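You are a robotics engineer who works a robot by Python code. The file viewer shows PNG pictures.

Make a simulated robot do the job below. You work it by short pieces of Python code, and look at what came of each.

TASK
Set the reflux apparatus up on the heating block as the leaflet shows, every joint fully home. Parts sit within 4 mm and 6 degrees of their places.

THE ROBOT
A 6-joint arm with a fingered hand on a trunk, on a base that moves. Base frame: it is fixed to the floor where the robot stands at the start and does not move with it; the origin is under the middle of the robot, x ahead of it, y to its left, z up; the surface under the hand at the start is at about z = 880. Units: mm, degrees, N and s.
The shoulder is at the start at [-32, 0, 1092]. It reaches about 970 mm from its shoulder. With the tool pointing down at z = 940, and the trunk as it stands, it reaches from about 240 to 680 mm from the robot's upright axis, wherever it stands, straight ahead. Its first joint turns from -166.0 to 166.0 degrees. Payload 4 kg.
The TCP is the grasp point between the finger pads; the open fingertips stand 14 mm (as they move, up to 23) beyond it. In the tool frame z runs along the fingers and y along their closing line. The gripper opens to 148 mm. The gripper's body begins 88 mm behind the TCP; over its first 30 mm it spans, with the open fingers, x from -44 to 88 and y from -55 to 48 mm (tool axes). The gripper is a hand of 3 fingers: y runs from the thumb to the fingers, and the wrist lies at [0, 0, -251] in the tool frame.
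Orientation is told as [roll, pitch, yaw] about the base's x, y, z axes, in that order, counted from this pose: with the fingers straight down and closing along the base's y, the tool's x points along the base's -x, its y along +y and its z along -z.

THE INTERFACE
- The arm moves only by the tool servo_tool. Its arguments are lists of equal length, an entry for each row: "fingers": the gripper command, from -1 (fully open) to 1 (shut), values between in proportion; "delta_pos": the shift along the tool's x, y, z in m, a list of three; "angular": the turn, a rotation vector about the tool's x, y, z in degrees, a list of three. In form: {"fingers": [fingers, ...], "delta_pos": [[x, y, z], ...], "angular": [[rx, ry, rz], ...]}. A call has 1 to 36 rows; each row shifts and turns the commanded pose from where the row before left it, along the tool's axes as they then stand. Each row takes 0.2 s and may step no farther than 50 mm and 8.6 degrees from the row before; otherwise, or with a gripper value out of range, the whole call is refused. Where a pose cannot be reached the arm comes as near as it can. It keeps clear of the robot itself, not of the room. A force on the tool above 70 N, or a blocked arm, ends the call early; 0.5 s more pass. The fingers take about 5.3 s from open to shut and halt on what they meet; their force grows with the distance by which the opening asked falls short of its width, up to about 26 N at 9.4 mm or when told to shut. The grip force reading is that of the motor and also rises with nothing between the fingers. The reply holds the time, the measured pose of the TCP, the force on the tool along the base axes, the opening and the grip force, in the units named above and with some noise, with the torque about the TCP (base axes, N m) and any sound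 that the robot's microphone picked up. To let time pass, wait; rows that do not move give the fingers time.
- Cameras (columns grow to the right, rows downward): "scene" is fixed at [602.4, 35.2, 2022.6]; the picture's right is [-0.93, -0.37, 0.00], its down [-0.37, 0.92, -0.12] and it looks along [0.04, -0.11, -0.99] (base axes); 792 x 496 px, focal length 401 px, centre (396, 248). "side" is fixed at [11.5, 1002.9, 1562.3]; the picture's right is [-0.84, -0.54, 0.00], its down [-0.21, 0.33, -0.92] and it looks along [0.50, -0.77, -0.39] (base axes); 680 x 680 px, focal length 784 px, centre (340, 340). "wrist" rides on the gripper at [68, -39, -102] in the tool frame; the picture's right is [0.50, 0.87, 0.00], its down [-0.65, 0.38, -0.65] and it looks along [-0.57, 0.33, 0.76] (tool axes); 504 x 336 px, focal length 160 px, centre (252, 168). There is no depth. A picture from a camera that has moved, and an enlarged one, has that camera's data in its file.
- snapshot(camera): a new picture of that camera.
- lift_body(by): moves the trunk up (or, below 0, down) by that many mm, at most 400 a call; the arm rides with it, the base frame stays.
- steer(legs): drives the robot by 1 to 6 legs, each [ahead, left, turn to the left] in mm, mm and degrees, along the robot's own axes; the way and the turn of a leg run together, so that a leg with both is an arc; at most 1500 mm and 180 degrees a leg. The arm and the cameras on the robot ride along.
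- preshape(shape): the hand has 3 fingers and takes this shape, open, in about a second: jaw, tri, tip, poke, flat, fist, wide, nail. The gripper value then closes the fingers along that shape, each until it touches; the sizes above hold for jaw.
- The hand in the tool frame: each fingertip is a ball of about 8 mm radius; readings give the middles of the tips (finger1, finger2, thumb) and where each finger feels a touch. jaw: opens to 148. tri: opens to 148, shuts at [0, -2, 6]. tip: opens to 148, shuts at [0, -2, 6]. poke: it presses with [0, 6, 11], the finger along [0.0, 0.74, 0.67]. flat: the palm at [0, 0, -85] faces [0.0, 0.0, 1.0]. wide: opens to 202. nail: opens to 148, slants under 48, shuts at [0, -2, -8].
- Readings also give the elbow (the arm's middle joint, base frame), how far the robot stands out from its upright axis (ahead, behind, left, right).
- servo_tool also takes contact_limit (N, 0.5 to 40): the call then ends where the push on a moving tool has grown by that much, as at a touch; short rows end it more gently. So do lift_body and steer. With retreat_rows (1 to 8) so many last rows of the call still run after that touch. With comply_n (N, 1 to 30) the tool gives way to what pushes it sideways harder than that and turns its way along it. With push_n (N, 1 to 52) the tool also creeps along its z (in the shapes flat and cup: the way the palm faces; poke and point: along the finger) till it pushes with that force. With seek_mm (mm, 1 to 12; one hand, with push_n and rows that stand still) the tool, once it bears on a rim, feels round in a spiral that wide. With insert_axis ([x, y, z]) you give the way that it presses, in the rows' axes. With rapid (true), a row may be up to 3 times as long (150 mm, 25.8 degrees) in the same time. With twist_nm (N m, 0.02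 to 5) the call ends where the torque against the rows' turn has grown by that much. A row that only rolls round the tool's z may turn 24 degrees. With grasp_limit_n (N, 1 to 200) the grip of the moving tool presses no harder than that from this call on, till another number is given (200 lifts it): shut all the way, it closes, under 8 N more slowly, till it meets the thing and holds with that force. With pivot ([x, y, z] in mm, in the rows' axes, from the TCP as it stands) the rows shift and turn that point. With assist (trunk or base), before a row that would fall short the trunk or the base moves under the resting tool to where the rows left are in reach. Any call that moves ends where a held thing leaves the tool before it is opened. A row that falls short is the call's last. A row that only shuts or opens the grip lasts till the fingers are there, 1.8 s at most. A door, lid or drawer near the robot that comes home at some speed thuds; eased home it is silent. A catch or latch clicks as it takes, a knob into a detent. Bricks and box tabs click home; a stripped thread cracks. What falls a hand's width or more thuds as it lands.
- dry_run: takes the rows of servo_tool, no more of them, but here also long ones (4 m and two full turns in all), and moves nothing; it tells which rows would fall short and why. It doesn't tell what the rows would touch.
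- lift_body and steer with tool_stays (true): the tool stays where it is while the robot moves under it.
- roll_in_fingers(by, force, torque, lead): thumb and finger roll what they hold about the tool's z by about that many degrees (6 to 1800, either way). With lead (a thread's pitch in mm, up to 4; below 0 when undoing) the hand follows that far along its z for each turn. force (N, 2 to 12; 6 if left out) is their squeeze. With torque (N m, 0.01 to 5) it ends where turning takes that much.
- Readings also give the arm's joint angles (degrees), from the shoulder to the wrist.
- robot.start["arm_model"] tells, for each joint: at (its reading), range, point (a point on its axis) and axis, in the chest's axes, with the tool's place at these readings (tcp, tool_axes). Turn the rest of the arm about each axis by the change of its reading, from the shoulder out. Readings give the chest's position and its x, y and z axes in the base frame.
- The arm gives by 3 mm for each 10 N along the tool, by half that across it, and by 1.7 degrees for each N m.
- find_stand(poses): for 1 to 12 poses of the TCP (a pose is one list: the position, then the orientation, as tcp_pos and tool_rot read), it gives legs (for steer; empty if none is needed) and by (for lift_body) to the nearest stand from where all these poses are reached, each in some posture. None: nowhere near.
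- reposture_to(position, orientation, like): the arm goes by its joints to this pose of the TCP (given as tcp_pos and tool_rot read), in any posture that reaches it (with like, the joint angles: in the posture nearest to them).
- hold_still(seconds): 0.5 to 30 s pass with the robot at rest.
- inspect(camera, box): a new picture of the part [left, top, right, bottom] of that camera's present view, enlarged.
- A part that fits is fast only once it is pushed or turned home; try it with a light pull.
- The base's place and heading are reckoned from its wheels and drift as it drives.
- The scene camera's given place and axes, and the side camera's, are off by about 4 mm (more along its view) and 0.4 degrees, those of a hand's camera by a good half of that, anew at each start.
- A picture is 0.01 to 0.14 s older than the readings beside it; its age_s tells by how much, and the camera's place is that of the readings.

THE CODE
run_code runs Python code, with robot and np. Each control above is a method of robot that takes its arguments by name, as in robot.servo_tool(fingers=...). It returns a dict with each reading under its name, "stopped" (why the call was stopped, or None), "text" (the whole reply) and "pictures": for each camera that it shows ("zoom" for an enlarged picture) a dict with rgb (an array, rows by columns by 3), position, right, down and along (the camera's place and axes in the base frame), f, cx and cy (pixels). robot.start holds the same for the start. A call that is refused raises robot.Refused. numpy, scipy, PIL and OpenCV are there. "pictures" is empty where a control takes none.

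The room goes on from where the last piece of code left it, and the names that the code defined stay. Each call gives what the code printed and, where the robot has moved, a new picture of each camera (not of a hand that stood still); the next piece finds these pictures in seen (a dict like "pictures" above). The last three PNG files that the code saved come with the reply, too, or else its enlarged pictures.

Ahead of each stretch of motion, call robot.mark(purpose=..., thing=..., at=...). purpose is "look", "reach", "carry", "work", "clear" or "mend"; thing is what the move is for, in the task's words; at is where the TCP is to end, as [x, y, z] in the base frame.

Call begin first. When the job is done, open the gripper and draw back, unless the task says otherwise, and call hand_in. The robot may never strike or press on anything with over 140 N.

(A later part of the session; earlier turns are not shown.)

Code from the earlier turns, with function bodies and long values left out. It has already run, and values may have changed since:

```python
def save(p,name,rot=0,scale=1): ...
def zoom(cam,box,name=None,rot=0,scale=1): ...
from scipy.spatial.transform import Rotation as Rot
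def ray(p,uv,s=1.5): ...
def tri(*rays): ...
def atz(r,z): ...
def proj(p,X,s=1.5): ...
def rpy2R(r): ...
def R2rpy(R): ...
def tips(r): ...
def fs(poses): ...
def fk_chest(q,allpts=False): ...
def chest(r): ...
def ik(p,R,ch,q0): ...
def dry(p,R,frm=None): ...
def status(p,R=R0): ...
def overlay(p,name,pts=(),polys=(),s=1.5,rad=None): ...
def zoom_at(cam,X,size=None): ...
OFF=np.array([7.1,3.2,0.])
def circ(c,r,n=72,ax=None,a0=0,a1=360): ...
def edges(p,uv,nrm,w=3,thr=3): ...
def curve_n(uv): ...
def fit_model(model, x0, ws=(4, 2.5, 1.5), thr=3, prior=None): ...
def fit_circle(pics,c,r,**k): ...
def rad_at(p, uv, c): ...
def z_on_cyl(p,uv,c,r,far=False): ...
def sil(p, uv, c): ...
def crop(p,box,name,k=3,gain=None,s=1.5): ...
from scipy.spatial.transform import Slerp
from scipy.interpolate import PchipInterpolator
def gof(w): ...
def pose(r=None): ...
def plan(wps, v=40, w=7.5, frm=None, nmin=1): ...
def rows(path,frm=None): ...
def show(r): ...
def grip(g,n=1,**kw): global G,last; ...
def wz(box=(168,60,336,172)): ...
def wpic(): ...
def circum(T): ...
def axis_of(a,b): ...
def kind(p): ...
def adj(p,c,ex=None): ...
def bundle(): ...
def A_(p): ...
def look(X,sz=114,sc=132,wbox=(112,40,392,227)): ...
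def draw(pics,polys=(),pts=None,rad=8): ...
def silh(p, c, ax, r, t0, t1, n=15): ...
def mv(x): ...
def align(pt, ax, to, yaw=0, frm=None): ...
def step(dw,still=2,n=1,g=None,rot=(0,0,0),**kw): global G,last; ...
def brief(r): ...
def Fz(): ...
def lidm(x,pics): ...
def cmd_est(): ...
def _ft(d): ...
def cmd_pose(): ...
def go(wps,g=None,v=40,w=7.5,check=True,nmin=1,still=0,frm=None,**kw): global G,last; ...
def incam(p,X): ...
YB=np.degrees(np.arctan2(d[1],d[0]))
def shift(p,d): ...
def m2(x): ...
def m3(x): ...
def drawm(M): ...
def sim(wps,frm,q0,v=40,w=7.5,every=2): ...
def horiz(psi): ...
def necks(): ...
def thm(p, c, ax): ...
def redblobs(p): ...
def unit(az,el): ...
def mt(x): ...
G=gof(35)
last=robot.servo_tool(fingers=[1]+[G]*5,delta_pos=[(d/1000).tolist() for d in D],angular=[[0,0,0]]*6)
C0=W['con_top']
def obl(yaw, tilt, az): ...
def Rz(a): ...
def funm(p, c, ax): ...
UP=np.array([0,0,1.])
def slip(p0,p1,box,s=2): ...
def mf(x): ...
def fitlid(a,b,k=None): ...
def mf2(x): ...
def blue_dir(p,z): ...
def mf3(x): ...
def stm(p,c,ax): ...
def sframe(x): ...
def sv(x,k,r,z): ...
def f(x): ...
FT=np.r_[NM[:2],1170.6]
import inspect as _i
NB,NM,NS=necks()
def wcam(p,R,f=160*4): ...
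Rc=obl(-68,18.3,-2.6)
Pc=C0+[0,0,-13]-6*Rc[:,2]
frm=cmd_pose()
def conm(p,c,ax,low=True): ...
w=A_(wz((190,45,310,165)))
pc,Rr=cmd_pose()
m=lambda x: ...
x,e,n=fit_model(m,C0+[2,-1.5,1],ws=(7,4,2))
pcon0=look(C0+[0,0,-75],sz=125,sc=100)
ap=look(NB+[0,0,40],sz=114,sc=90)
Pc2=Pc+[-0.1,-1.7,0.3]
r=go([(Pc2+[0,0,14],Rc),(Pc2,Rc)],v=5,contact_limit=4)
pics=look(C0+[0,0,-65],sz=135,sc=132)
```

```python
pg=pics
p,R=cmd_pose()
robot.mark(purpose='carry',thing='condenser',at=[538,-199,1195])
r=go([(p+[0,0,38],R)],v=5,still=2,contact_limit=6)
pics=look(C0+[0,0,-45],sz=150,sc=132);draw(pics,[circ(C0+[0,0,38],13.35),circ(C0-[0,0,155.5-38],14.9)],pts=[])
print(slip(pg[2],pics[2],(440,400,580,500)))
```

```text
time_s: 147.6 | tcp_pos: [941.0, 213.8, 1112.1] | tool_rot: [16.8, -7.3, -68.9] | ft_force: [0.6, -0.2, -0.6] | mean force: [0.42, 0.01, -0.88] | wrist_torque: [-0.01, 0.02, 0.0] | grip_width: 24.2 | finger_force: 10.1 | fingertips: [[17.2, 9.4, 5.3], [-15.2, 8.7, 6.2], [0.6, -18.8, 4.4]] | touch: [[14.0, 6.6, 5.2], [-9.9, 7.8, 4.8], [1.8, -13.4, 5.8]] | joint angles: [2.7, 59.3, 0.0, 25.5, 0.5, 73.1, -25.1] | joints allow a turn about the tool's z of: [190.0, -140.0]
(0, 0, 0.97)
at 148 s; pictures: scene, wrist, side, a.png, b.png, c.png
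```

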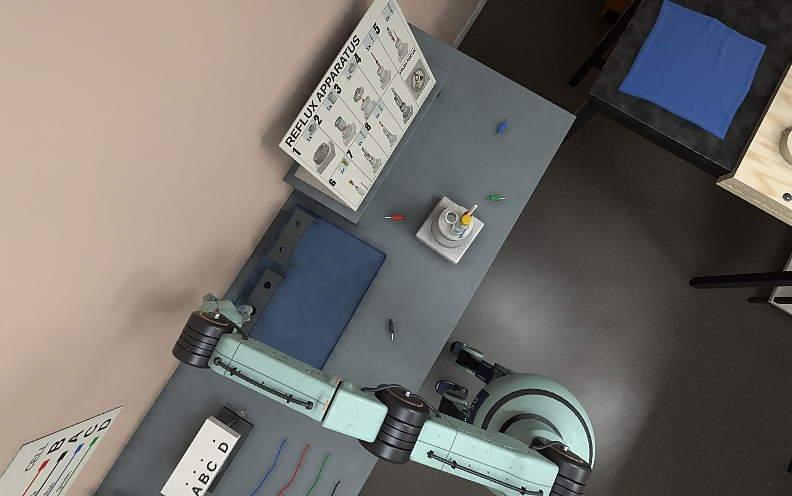

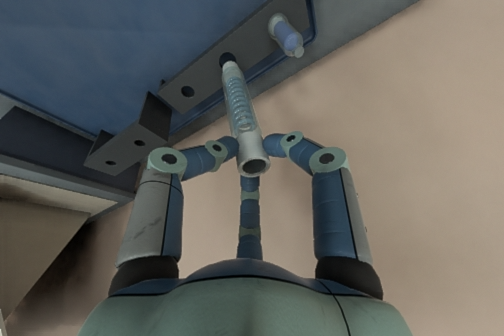

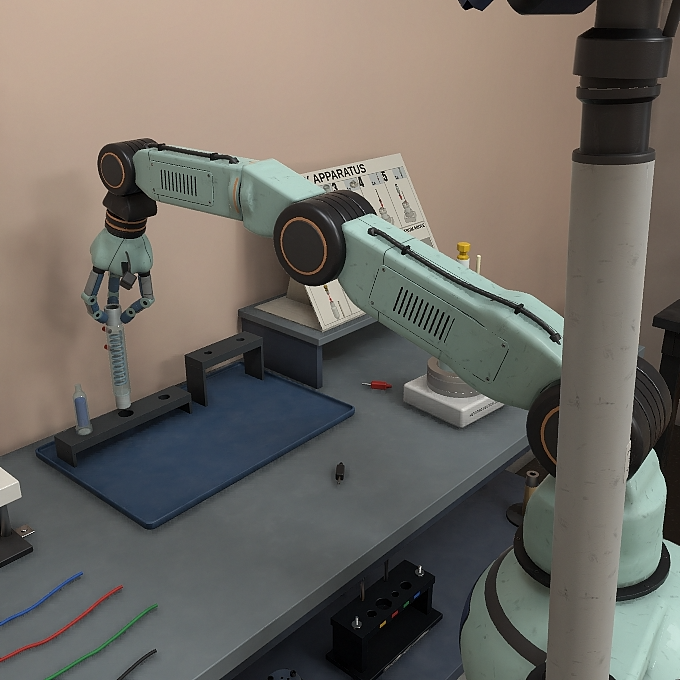

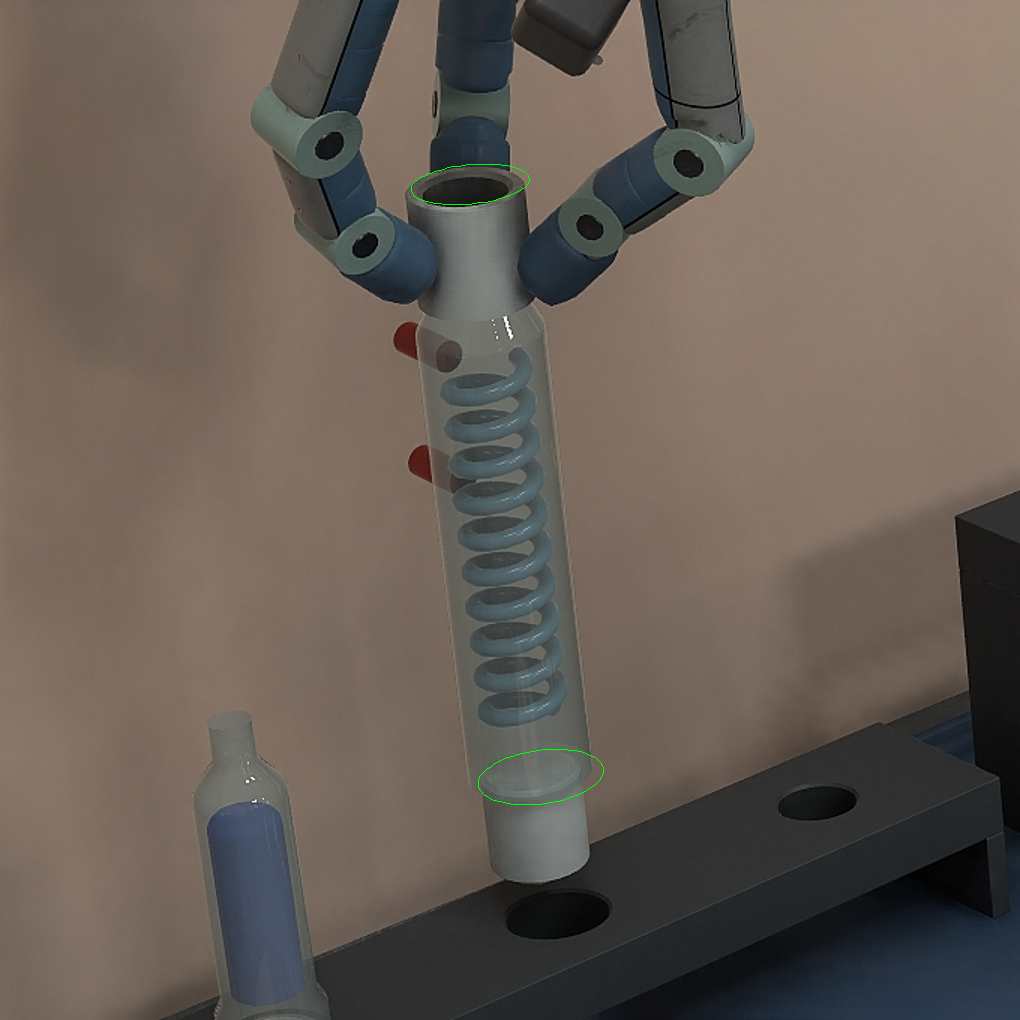

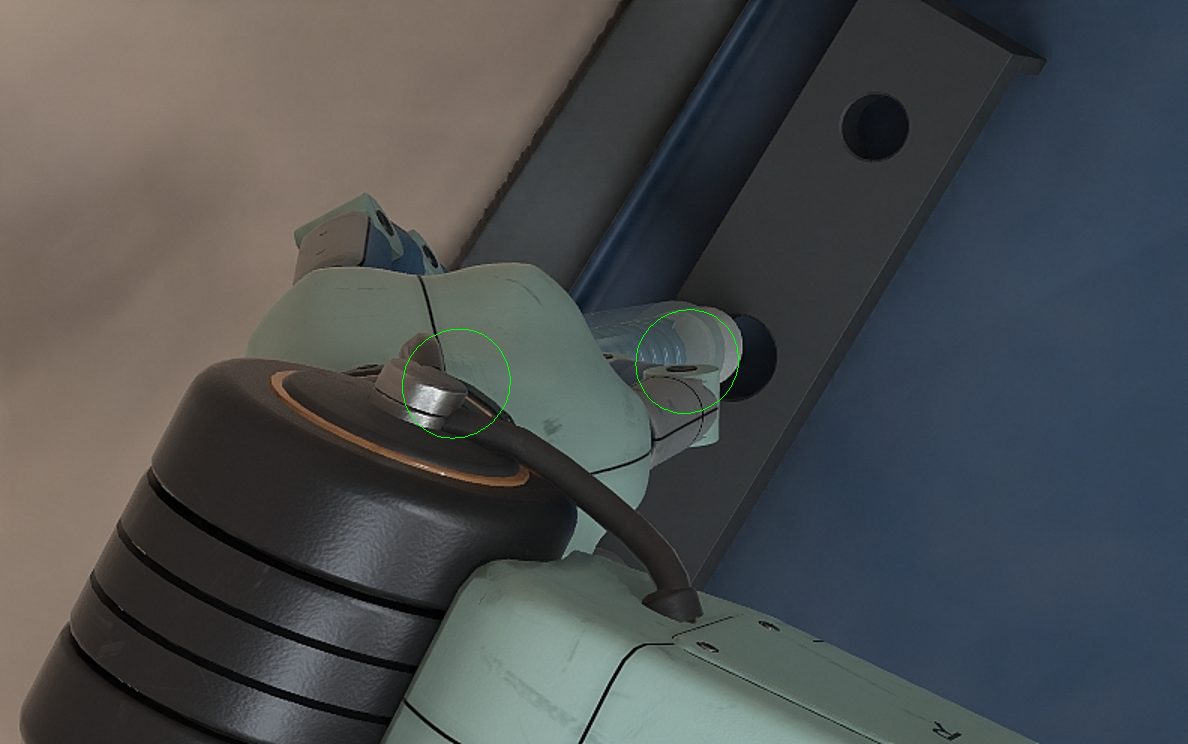

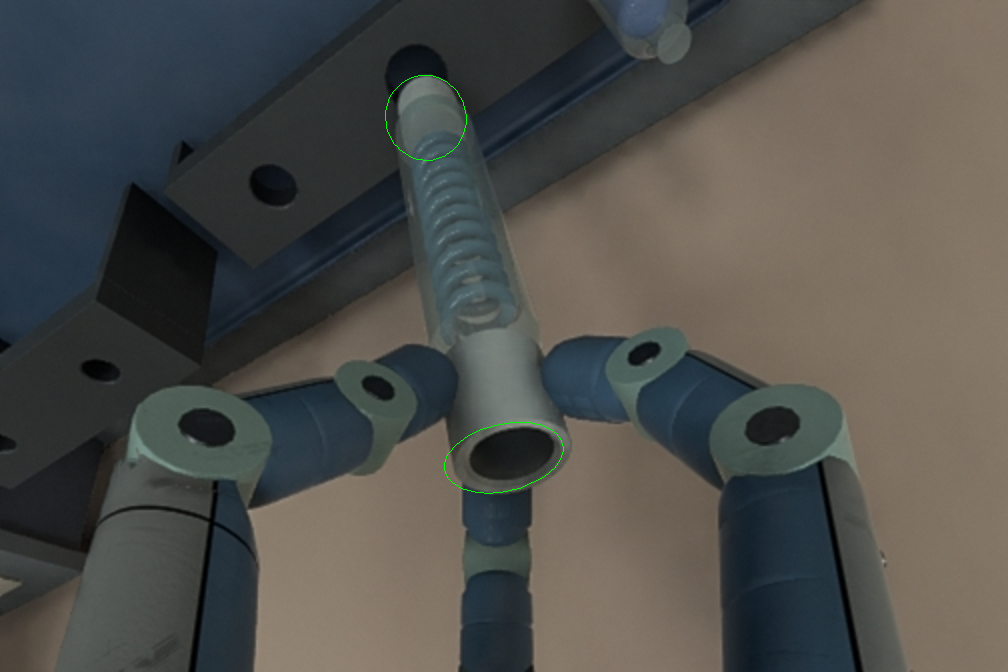

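```python
a,b=pics[0],A_(zoom_at('scene',C0+OFF+[0,0,-110],70));w=A_(wz((180,45,310,185)))
def azto(p,c): d=p['position']-c;return np.degrees(np.arctan2(d[1],d[0]))
def near(p,c,r,ax,half=85,n=30,off=0): z=azto(p,c)+off;return circ(c,r,n,ax=ax,a0=z-half,a1=z+half)
def m(x):
    c=x[:3];ax=axis_of(*x[3:5]);L,rc=x[5:7];ws=shift(w,x[7:10])
    M=[(a,l) for l in [circ(c,13.35,50,ax=ax),near(a,c-28*ax,13.35,ax,50)]+silh(a,c,ax,14.9,-150,-40,30)+silh(a,c,ax,rc,-155.5-L+3,-161,10)+[near(a,c-(155.5+L)*ax,rc-.3,ax,60),near(a,c-155.5*ax,14.9,ax)]]
    M+=[(b,l) for l in [near(b,c-155.5*ax,14.9,ax,45,off=45),near(b,c-(155.5+L)*ax,rc-.3,ax,50,off=20)]]
    M+=[(ws,l) for l in [circ(c,13.35,50,ax=ax)]+silh(ws,c,ax,14.9,-150,-40,20)+[near(ws,c-(155.5+L)*ax,rc-.3,ax,70)]]
    return M
x0=np.r_[C0+[0,.7,37.7],-1.3,.3,25,11.5,0,0,0]
x0[7:10]=-np.array([.3,1,0])
x,e,n=fit_model(m,x0,ws=(7,4,2.5,1.5),prior=lambda x:x[7:10]*.3);print(x,e,n)
pics=(a,b,w);drawm(m(x));xc=x.copy()
```

```text
[ 941.43  217.91 1119.39   -2.03    1.22   24.95   12.03   -1.79    0.86   -0.26] 0.22738968694486622 343
at 148 s; pictures: a.png, b.png, c.png
```

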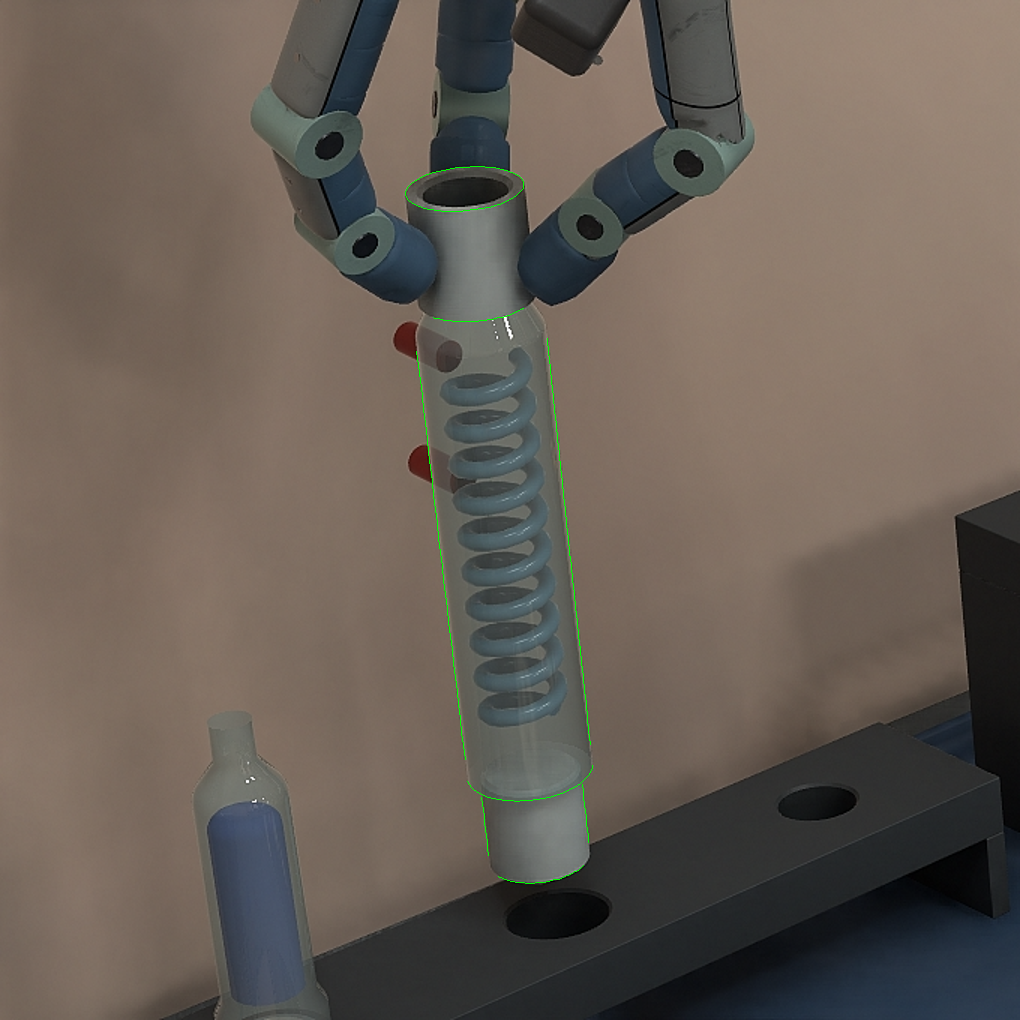

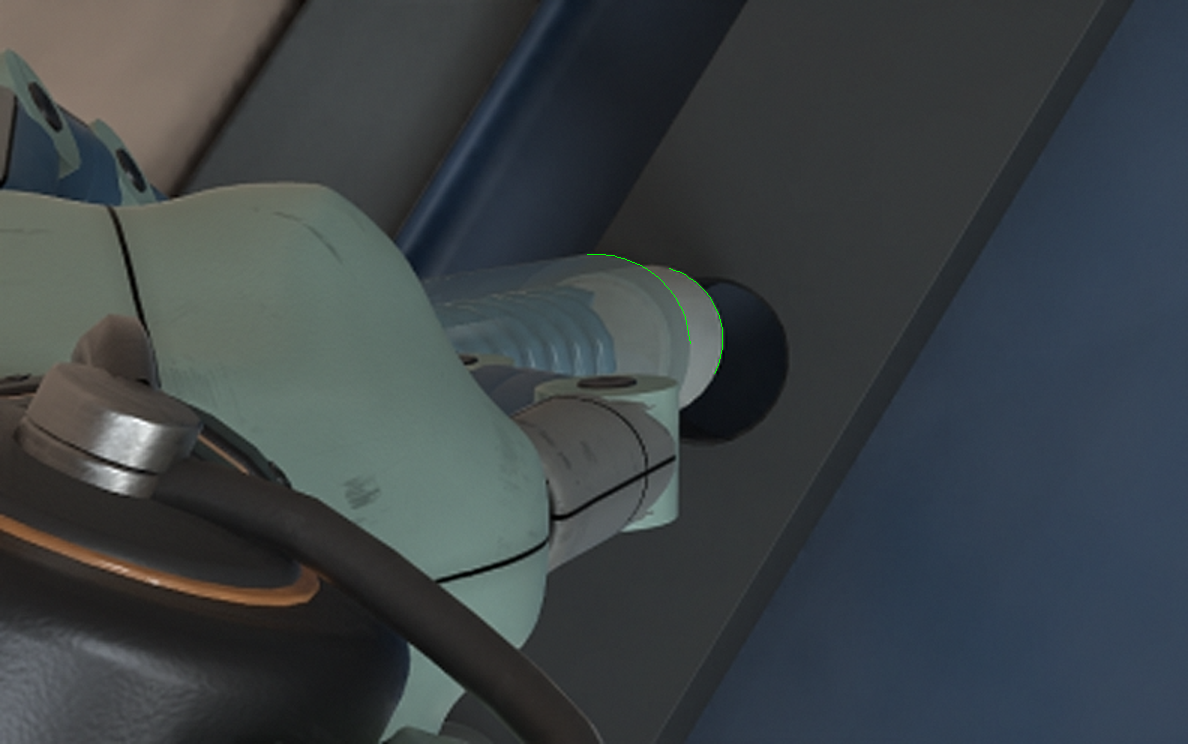

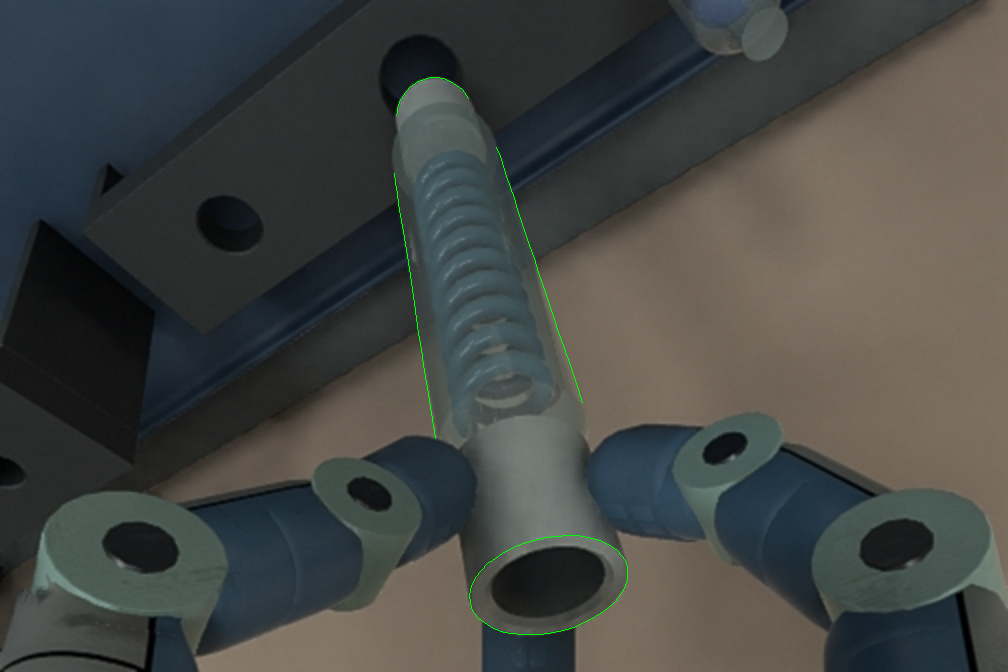

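```python
def nipframe(ax,yaw):
    w_=np.cross([0,0,1.],ax);s=np.linalg.norm(w_);Q=Rot.from_rotvec(w_/max(s,1e-9)*np.arcsin(s)).as_matrix()
    return Q@np.array([np.cos(np.radians(yaw)),np.sin(np.radians(yaw)),0])
def nipm(p,c,ax,yaw,g):
    d=nipframe(ax,yaw);h1,h2,ro,ri,rn=g;M=[]
    for h in (h1,h2):
        o=c-h*ax;C=circ(o+ro*d,rn,48,ax=d);uv=proj(p,C,1);dv=proj(p,o+ro*d,1)-proj(p,o,1);dv/=np.linalg.norm(dv)
        k=np.argmax(uv[:-1]@dv);idx=(k+np.arange(-10,11))%47;M.append(C[idx])
    M.append(circ(c-h1*ax+ri*d,rn,30,ax=d))
    return M
a0=pcon0[0]
gN,e,n=fit_model(lambda g:[(a0,l) for l in nipm(a0,C0,UP,-7.7,g)],[48,81,31,13,3.8],ws=(6,4,2.5,1.5));print(gN,e)
c=xc[:3];ax=axis_of(*xc[3:5])
y,e,n=fit_model(lambda y:[(a,l) for l in nipm(a,c,ax,y[0],gN)],[-9],ws=(5,3,1.5));print(y,e)
overlay(a0,'a.png',[],nipm(a0,C0,UP,-7.7,gN));overlay(a,'b.png',[],nipm(a,c,ax,y[0],gN))
frm=cmd_pose();print(frm[0])
Pp,Rp=align(c-180.5*ax,ax,NB+[0,0,12],YB-y[0],frm);print(Pp,R2rpy(Rp),YB)
```

```text
[47.81 80.77 31.05 14.59  3.94] 0.01522522891229916
[-6.96] 0.21952085909644153
[ 941.07  214.25 1112.44]
[ 539.21 -203.05 1232.4 ] [ 15.28  -5.65 -75.85] -13.89008146289989
at 148 s; pictures: scene, wrist, side, a.png, b.png
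```

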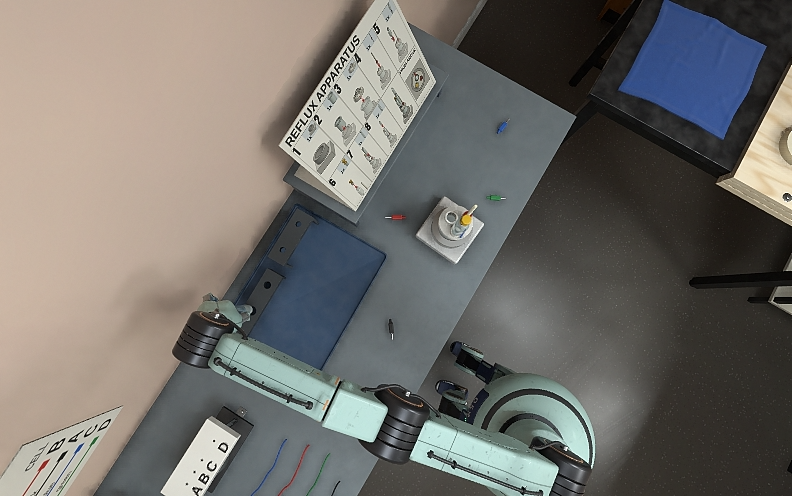

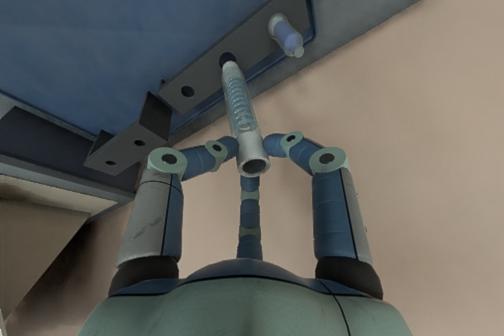

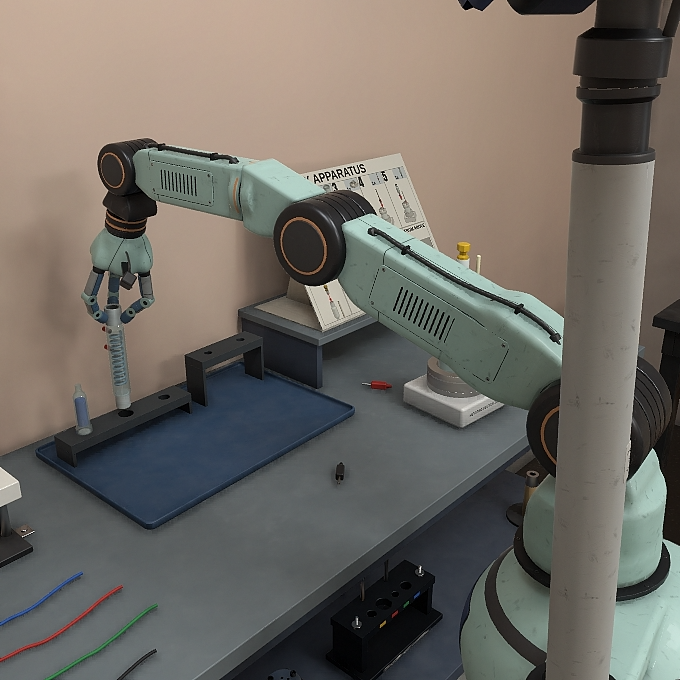

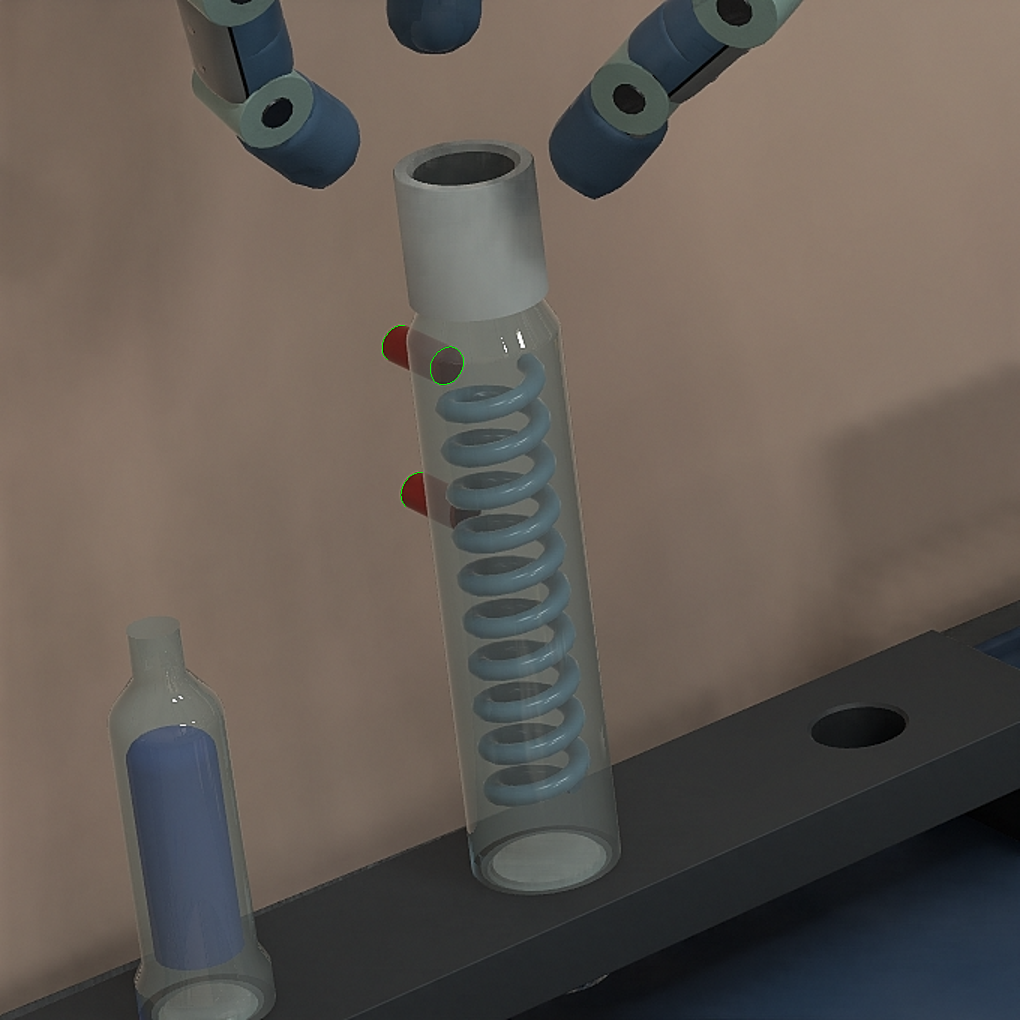

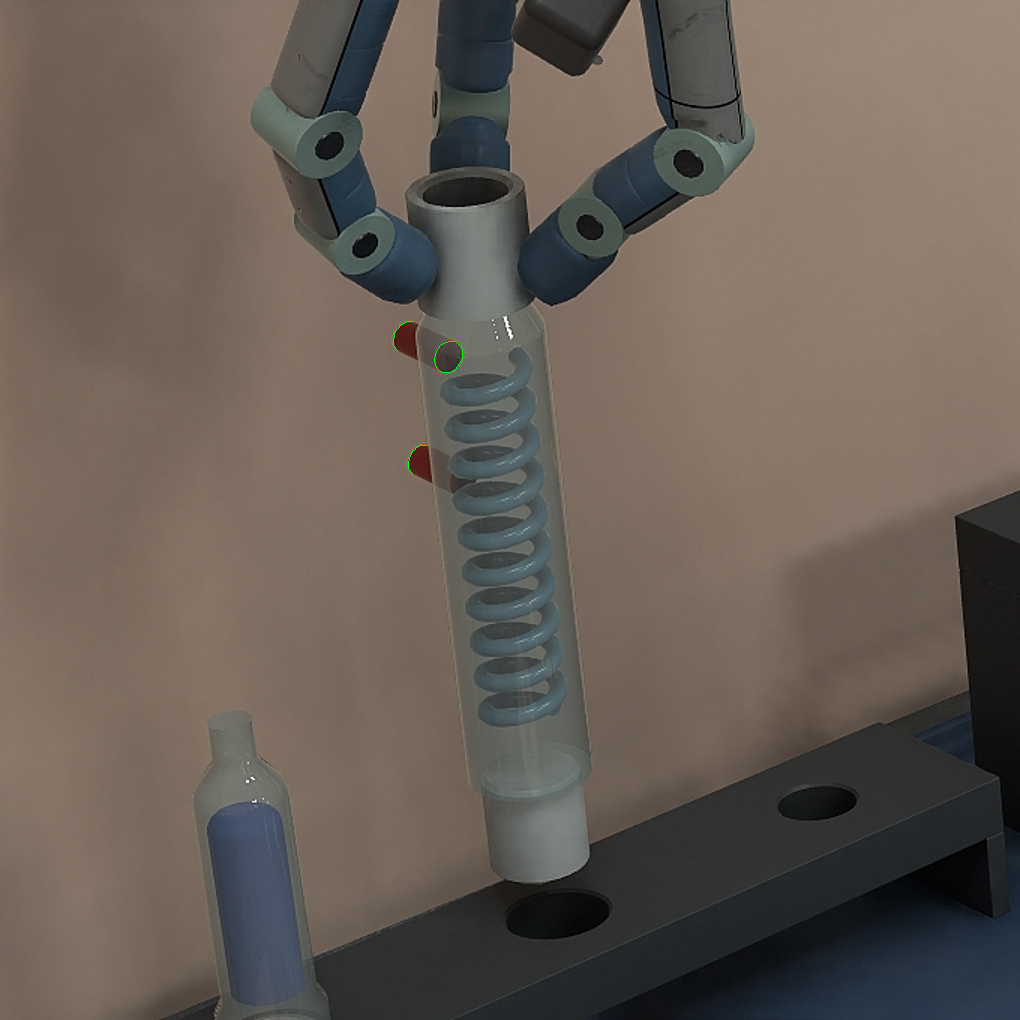

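```python
sc=A_(robot.snapshot(camera='scene')['pictures']['scene'])
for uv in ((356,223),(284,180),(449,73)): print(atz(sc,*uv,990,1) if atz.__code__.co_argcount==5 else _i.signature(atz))
def plan2(wps,frm,n,acc=.25,dec=.4):
    ps=np.array([frm[0]]+[np.array(a,float) for a,b in wps]);Rs=[frm[1]]+[b for a,b in wps]
    c=np.r_[0,np.cumsum(np.linalg.norm(np.diff(ps,axis=0),axis=1))];f=PchipInterpolator(c,ps);sl=Slerp(c,Rot.from_matrix(np.array(Rs)))
    t=(np.arange(n)+.5)/n;wt=np.minimum(1,np.minimum(t/acc+.05,(1-t)/dec+.03));s=np.cumsum(wt)/wt.sum()*c[-1];s[-1]=c[-1]
    return [(f(u),sl(u).as_matrix()) for u in s]
def run(path,frm,g=None,still=0,**kw):
    global last,G
    d,a=rows(path,frm);d+=[[0,0,0]]*still;a+=[[0,0,0]]*still
    fg=[G if g is None else g]*len(d)
    t=robot.dry_run(fingers=fg,delta_pos=d,angular=a)['text']
    if 'every row' not in t: raise RuntimeError(t)
    last=robot.servo_tool(fingers=fg,delta_pos=d,angular=a,**kw);G=fg[-1];show(last);return last
Pp=Pp+[0,1,0]
S_=Slerp([0,1],Rot.from_matrix([frm[1],Rp]))
path=plan2([(np.array([870,165,1155.]),S_(.2).as_matrix()),(np.array([715,-20,1228.]),S_(.7).as_matrix()),(Pp+[55,22,4],Rp),(Pp,Rp)],frm,25)
for p_,R_ in path: print(np.round(p_),round(np.linalg.norm((p_-Pp+NB-FT)[:2]),1))
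```

```text
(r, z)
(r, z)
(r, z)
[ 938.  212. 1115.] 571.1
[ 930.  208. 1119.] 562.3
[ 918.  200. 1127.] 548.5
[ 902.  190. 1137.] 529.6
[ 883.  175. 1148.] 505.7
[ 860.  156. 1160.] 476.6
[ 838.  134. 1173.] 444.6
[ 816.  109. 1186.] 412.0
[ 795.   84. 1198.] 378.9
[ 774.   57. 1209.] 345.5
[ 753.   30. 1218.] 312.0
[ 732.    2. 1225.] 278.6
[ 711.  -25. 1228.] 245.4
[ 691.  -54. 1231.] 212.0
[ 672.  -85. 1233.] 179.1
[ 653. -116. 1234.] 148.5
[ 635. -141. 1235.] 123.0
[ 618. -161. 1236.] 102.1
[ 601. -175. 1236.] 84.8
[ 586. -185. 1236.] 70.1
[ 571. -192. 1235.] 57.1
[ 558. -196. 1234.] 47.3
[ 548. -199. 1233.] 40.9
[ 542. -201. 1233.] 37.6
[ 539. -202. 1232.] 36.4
at 148 s; pictures: none, as the robot has not moved
```

```python
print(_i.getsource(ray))
for uv in ((356,223),(284,180),(449,73),(356,211),(436,80)): print(atz(ray(sc,*uv,1),990))
```

```text
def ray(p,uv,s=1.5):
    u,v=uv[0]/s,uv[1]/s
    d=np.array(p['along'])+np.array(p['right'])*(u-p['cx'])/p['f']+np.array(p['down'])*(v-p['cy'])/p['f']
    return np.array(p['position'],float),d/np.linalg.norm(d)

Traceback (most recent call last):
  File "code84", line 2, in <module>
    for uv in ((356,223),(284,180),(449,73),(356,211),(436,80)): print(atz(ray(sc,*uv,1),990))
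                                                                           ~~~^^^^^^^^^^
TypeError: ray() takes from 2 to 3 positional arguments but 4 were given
at 148 s; pictures: none, as the robot has not moved
```

```python
for uv in ((356,223),(284,180),(449,73),(356,211),(436,80)): print(atz(ray(sc,uv,1),990))
```

```text
[ 763.59 -104.44  990.  ]
[ 985.21 -139.39  990.  ]
[ 688.87 -585.95  990.  ]
[ 775.98 -133.95  990.  ]
[ 714.49 -553.49  990.  ]
at 148 s; pictures: none, as the robot has not moved
```

```python
w_lift=w
run(path,frm,still=1)
a=A_(zoom_at('side',NB+OFF+[0,0,90],135));b=A_(zoom_at('scene',NB+OFF+[0,0,50],90));w=A_(wz((180,45,310,185)))
pics=(a,b,w)
draw(pics,[circ(NB,12.2),circ(NB+[0,0,12],11.7),circ(NB+[0,0,37],14.9),circ(NB+[0,0,192.5],13.35)],pts=[])
```

```text
time_s: 153.0 | tcp_pos: [538.4, -202.9, 1231.4] | tool_rot: [15.2, -5.5, -75.9] | ft_force: [0.2, -0.7, -1.3] | wrist_torque: [0.0, 0.0, -0.01] | grip_width: 24.4 | finger_force: 9.8 | fingertips: [[17.2, 9.4, 5.3], [-14.9, 9.3, 4.5], [-0.4, -19.0, 4.5]] | touch: [[13.5, 7.1, 4.3], [-10.0, 6.8, 5.1], [2.1, -13.6, 6.1]] | joint angles: [57.8, 22.8, 0.0, 74.6, 16.9, 71.1, -76.7] | joints allow a turn about the tool's z of: [250.0, -90.0]
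at 153 s; pictures: scene, wrist, side, a.png, b.png, c.png
```

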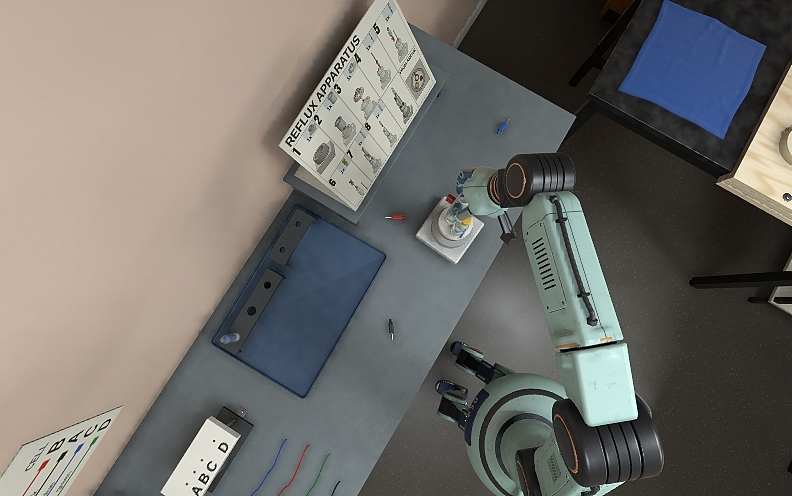

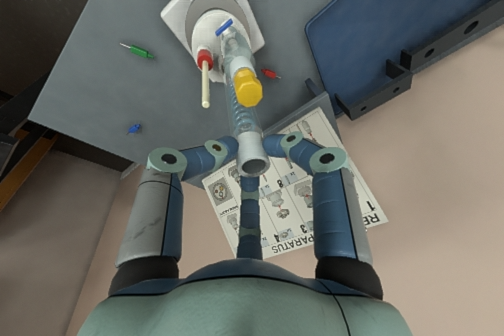

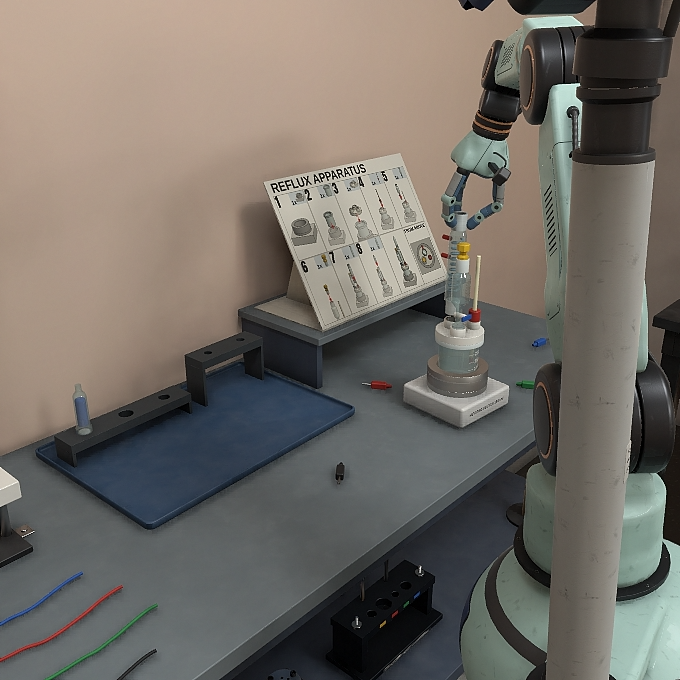

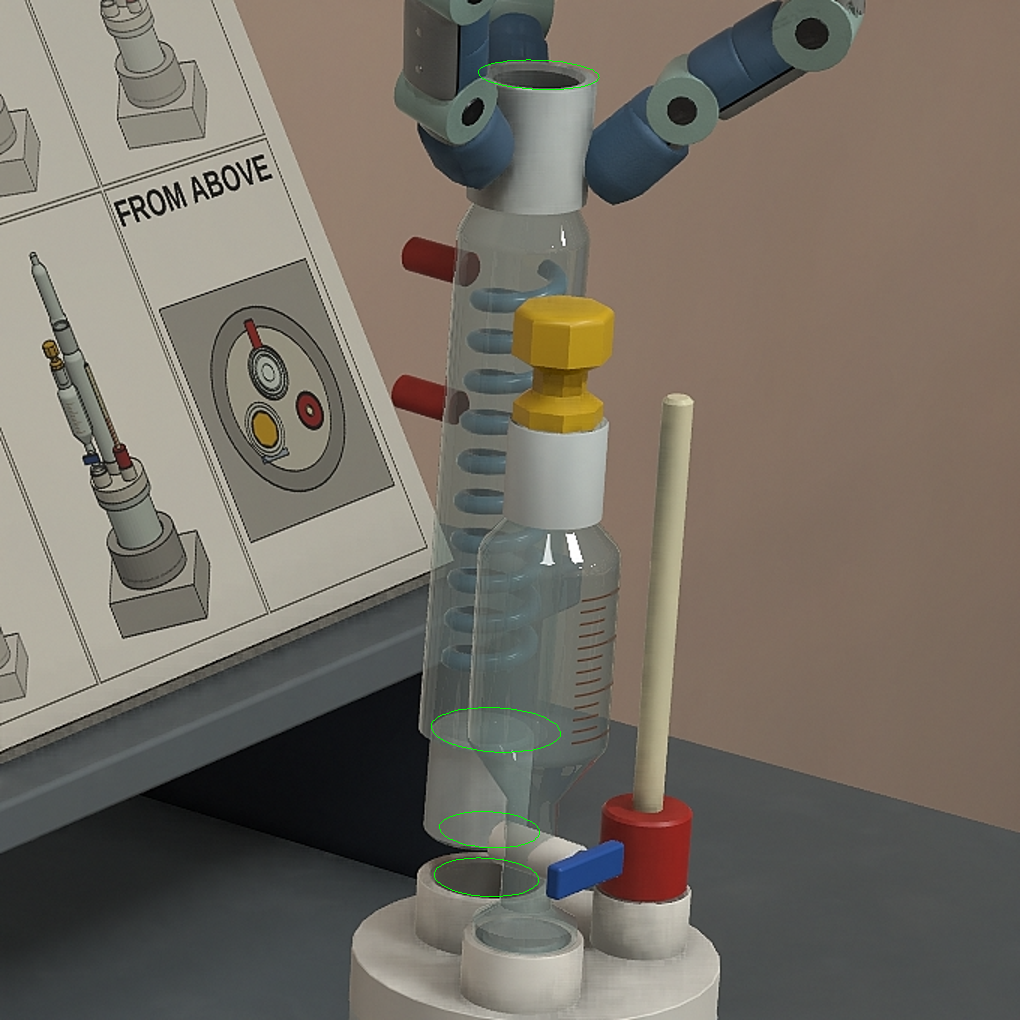

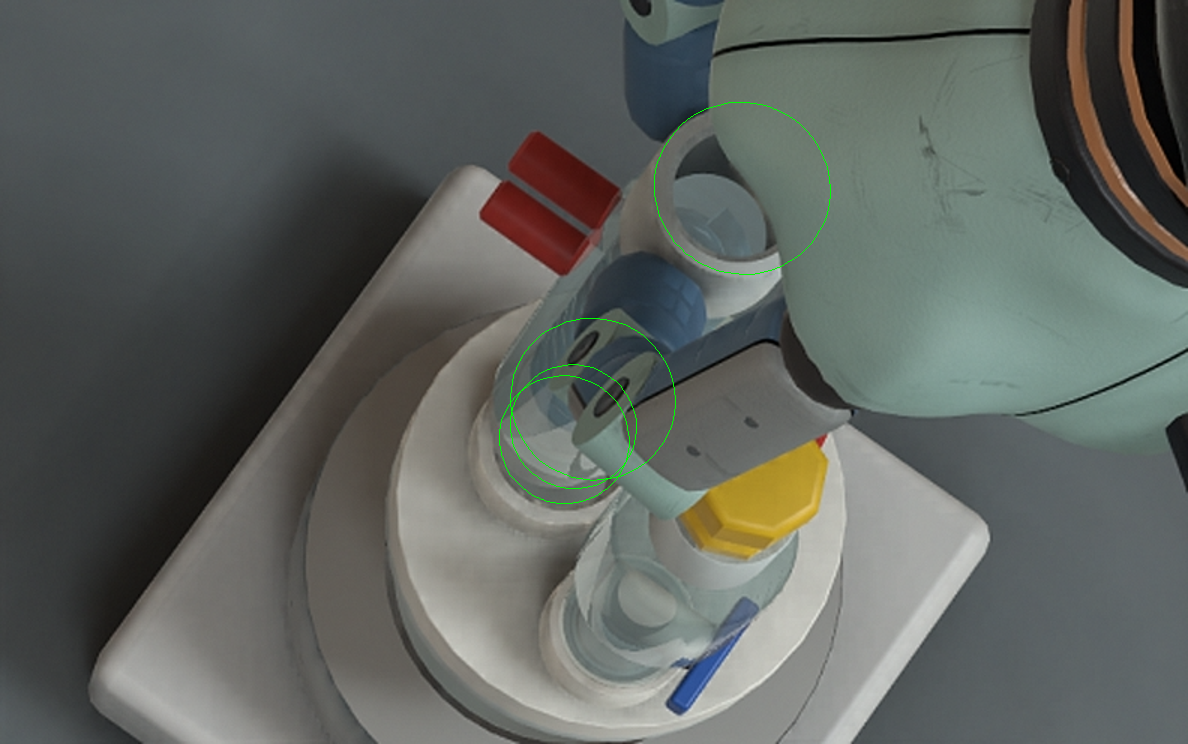

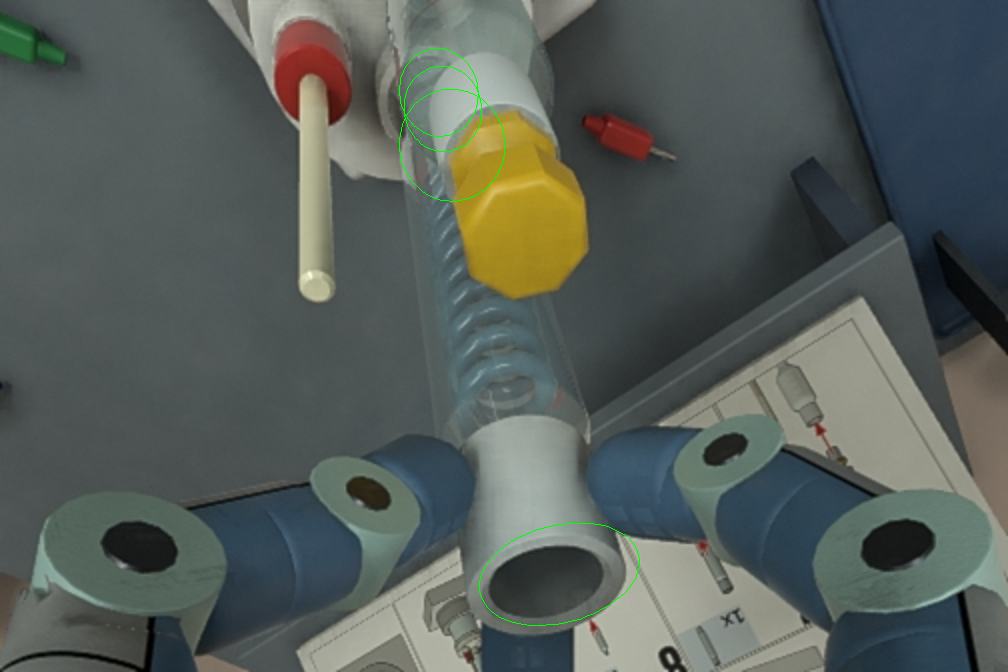

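```python
a2=A_(zoom_at('side',NB+OFF+[0,0,20],60));b2=A_(zoom_at('scene',NB+OFF+[0,0,40],50))
def left(p,Ls): return [min(Ls,key=lambda L:proj(p,L,1)[:,0].mean())]
def m(x):
    c=x[:3];ax=axis_of(*x[3:5]);L,rc=25,12.03;yw=x[5];d=nipframe(ax,yw)
    M=[(a,l) for l in [near(a,c,13.35,ax,110,off=80),near(a,c-28*ax,13.35,ax,40,off=20)]+left(a,silh(a,c,ax,14.9,-150,-90,20))+silh(a,c,ax,14.9,-43,-39,4)+left(a,silh(a,c,ax,14.9,-74,-56,10))+nipm(a,c,ax,yw,gN)[:2]]
    M+=[(a2,l) for l in left(a2,silh(a2,c,ax,rc,-177,-161,10))+[near(a2,c-180.5*ax,rc-.3,ax,35,off=-30)]]
    M+=[(b,l) for l in [near(b,c,13.35,ax,70,off=-30),near(b,c-180.5*ax,rc-.3,ax,40,off=-10)]+left(b,silh(b,c,ax,14.9,-150,-95,20))]
    for h in gN[:2]: M+=[(b,l) for l in silh(b,c-h*ax,d,3.94,18,29,8)]
    M+=[(b,l) for l in nipm(b,c,ax,yw,gN)[:2]]
    return M
x,e,n=fit_model(m,np.r_[NB+[.5,.3,192],-.9,0,YB],ws=(7,4,2.5,1.5));c=x[:3];ax=axis_of(*x[3:5]);print(x,e,n,'top',c-NB,'bottom',c-180.5*ax-NB)
M=m(x)
overlay(a2,'a.png',[],[l for q,l in M if q is a2]+[circ(NB,12.2)]);overlay(b2,'b.png',[],[l for q,l in M if q is b]);overlay(b2,'c.png')
```

```text
[ 540.51 -199.09 1239.13   -1.05   -0.14  -13.73] 0.2346624706723209 279 top [  0.28   0.55 192.22] bottom [ 3.58  0.98 11.75]
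at 153 s; pictures: a.png, b.png, c.png
```

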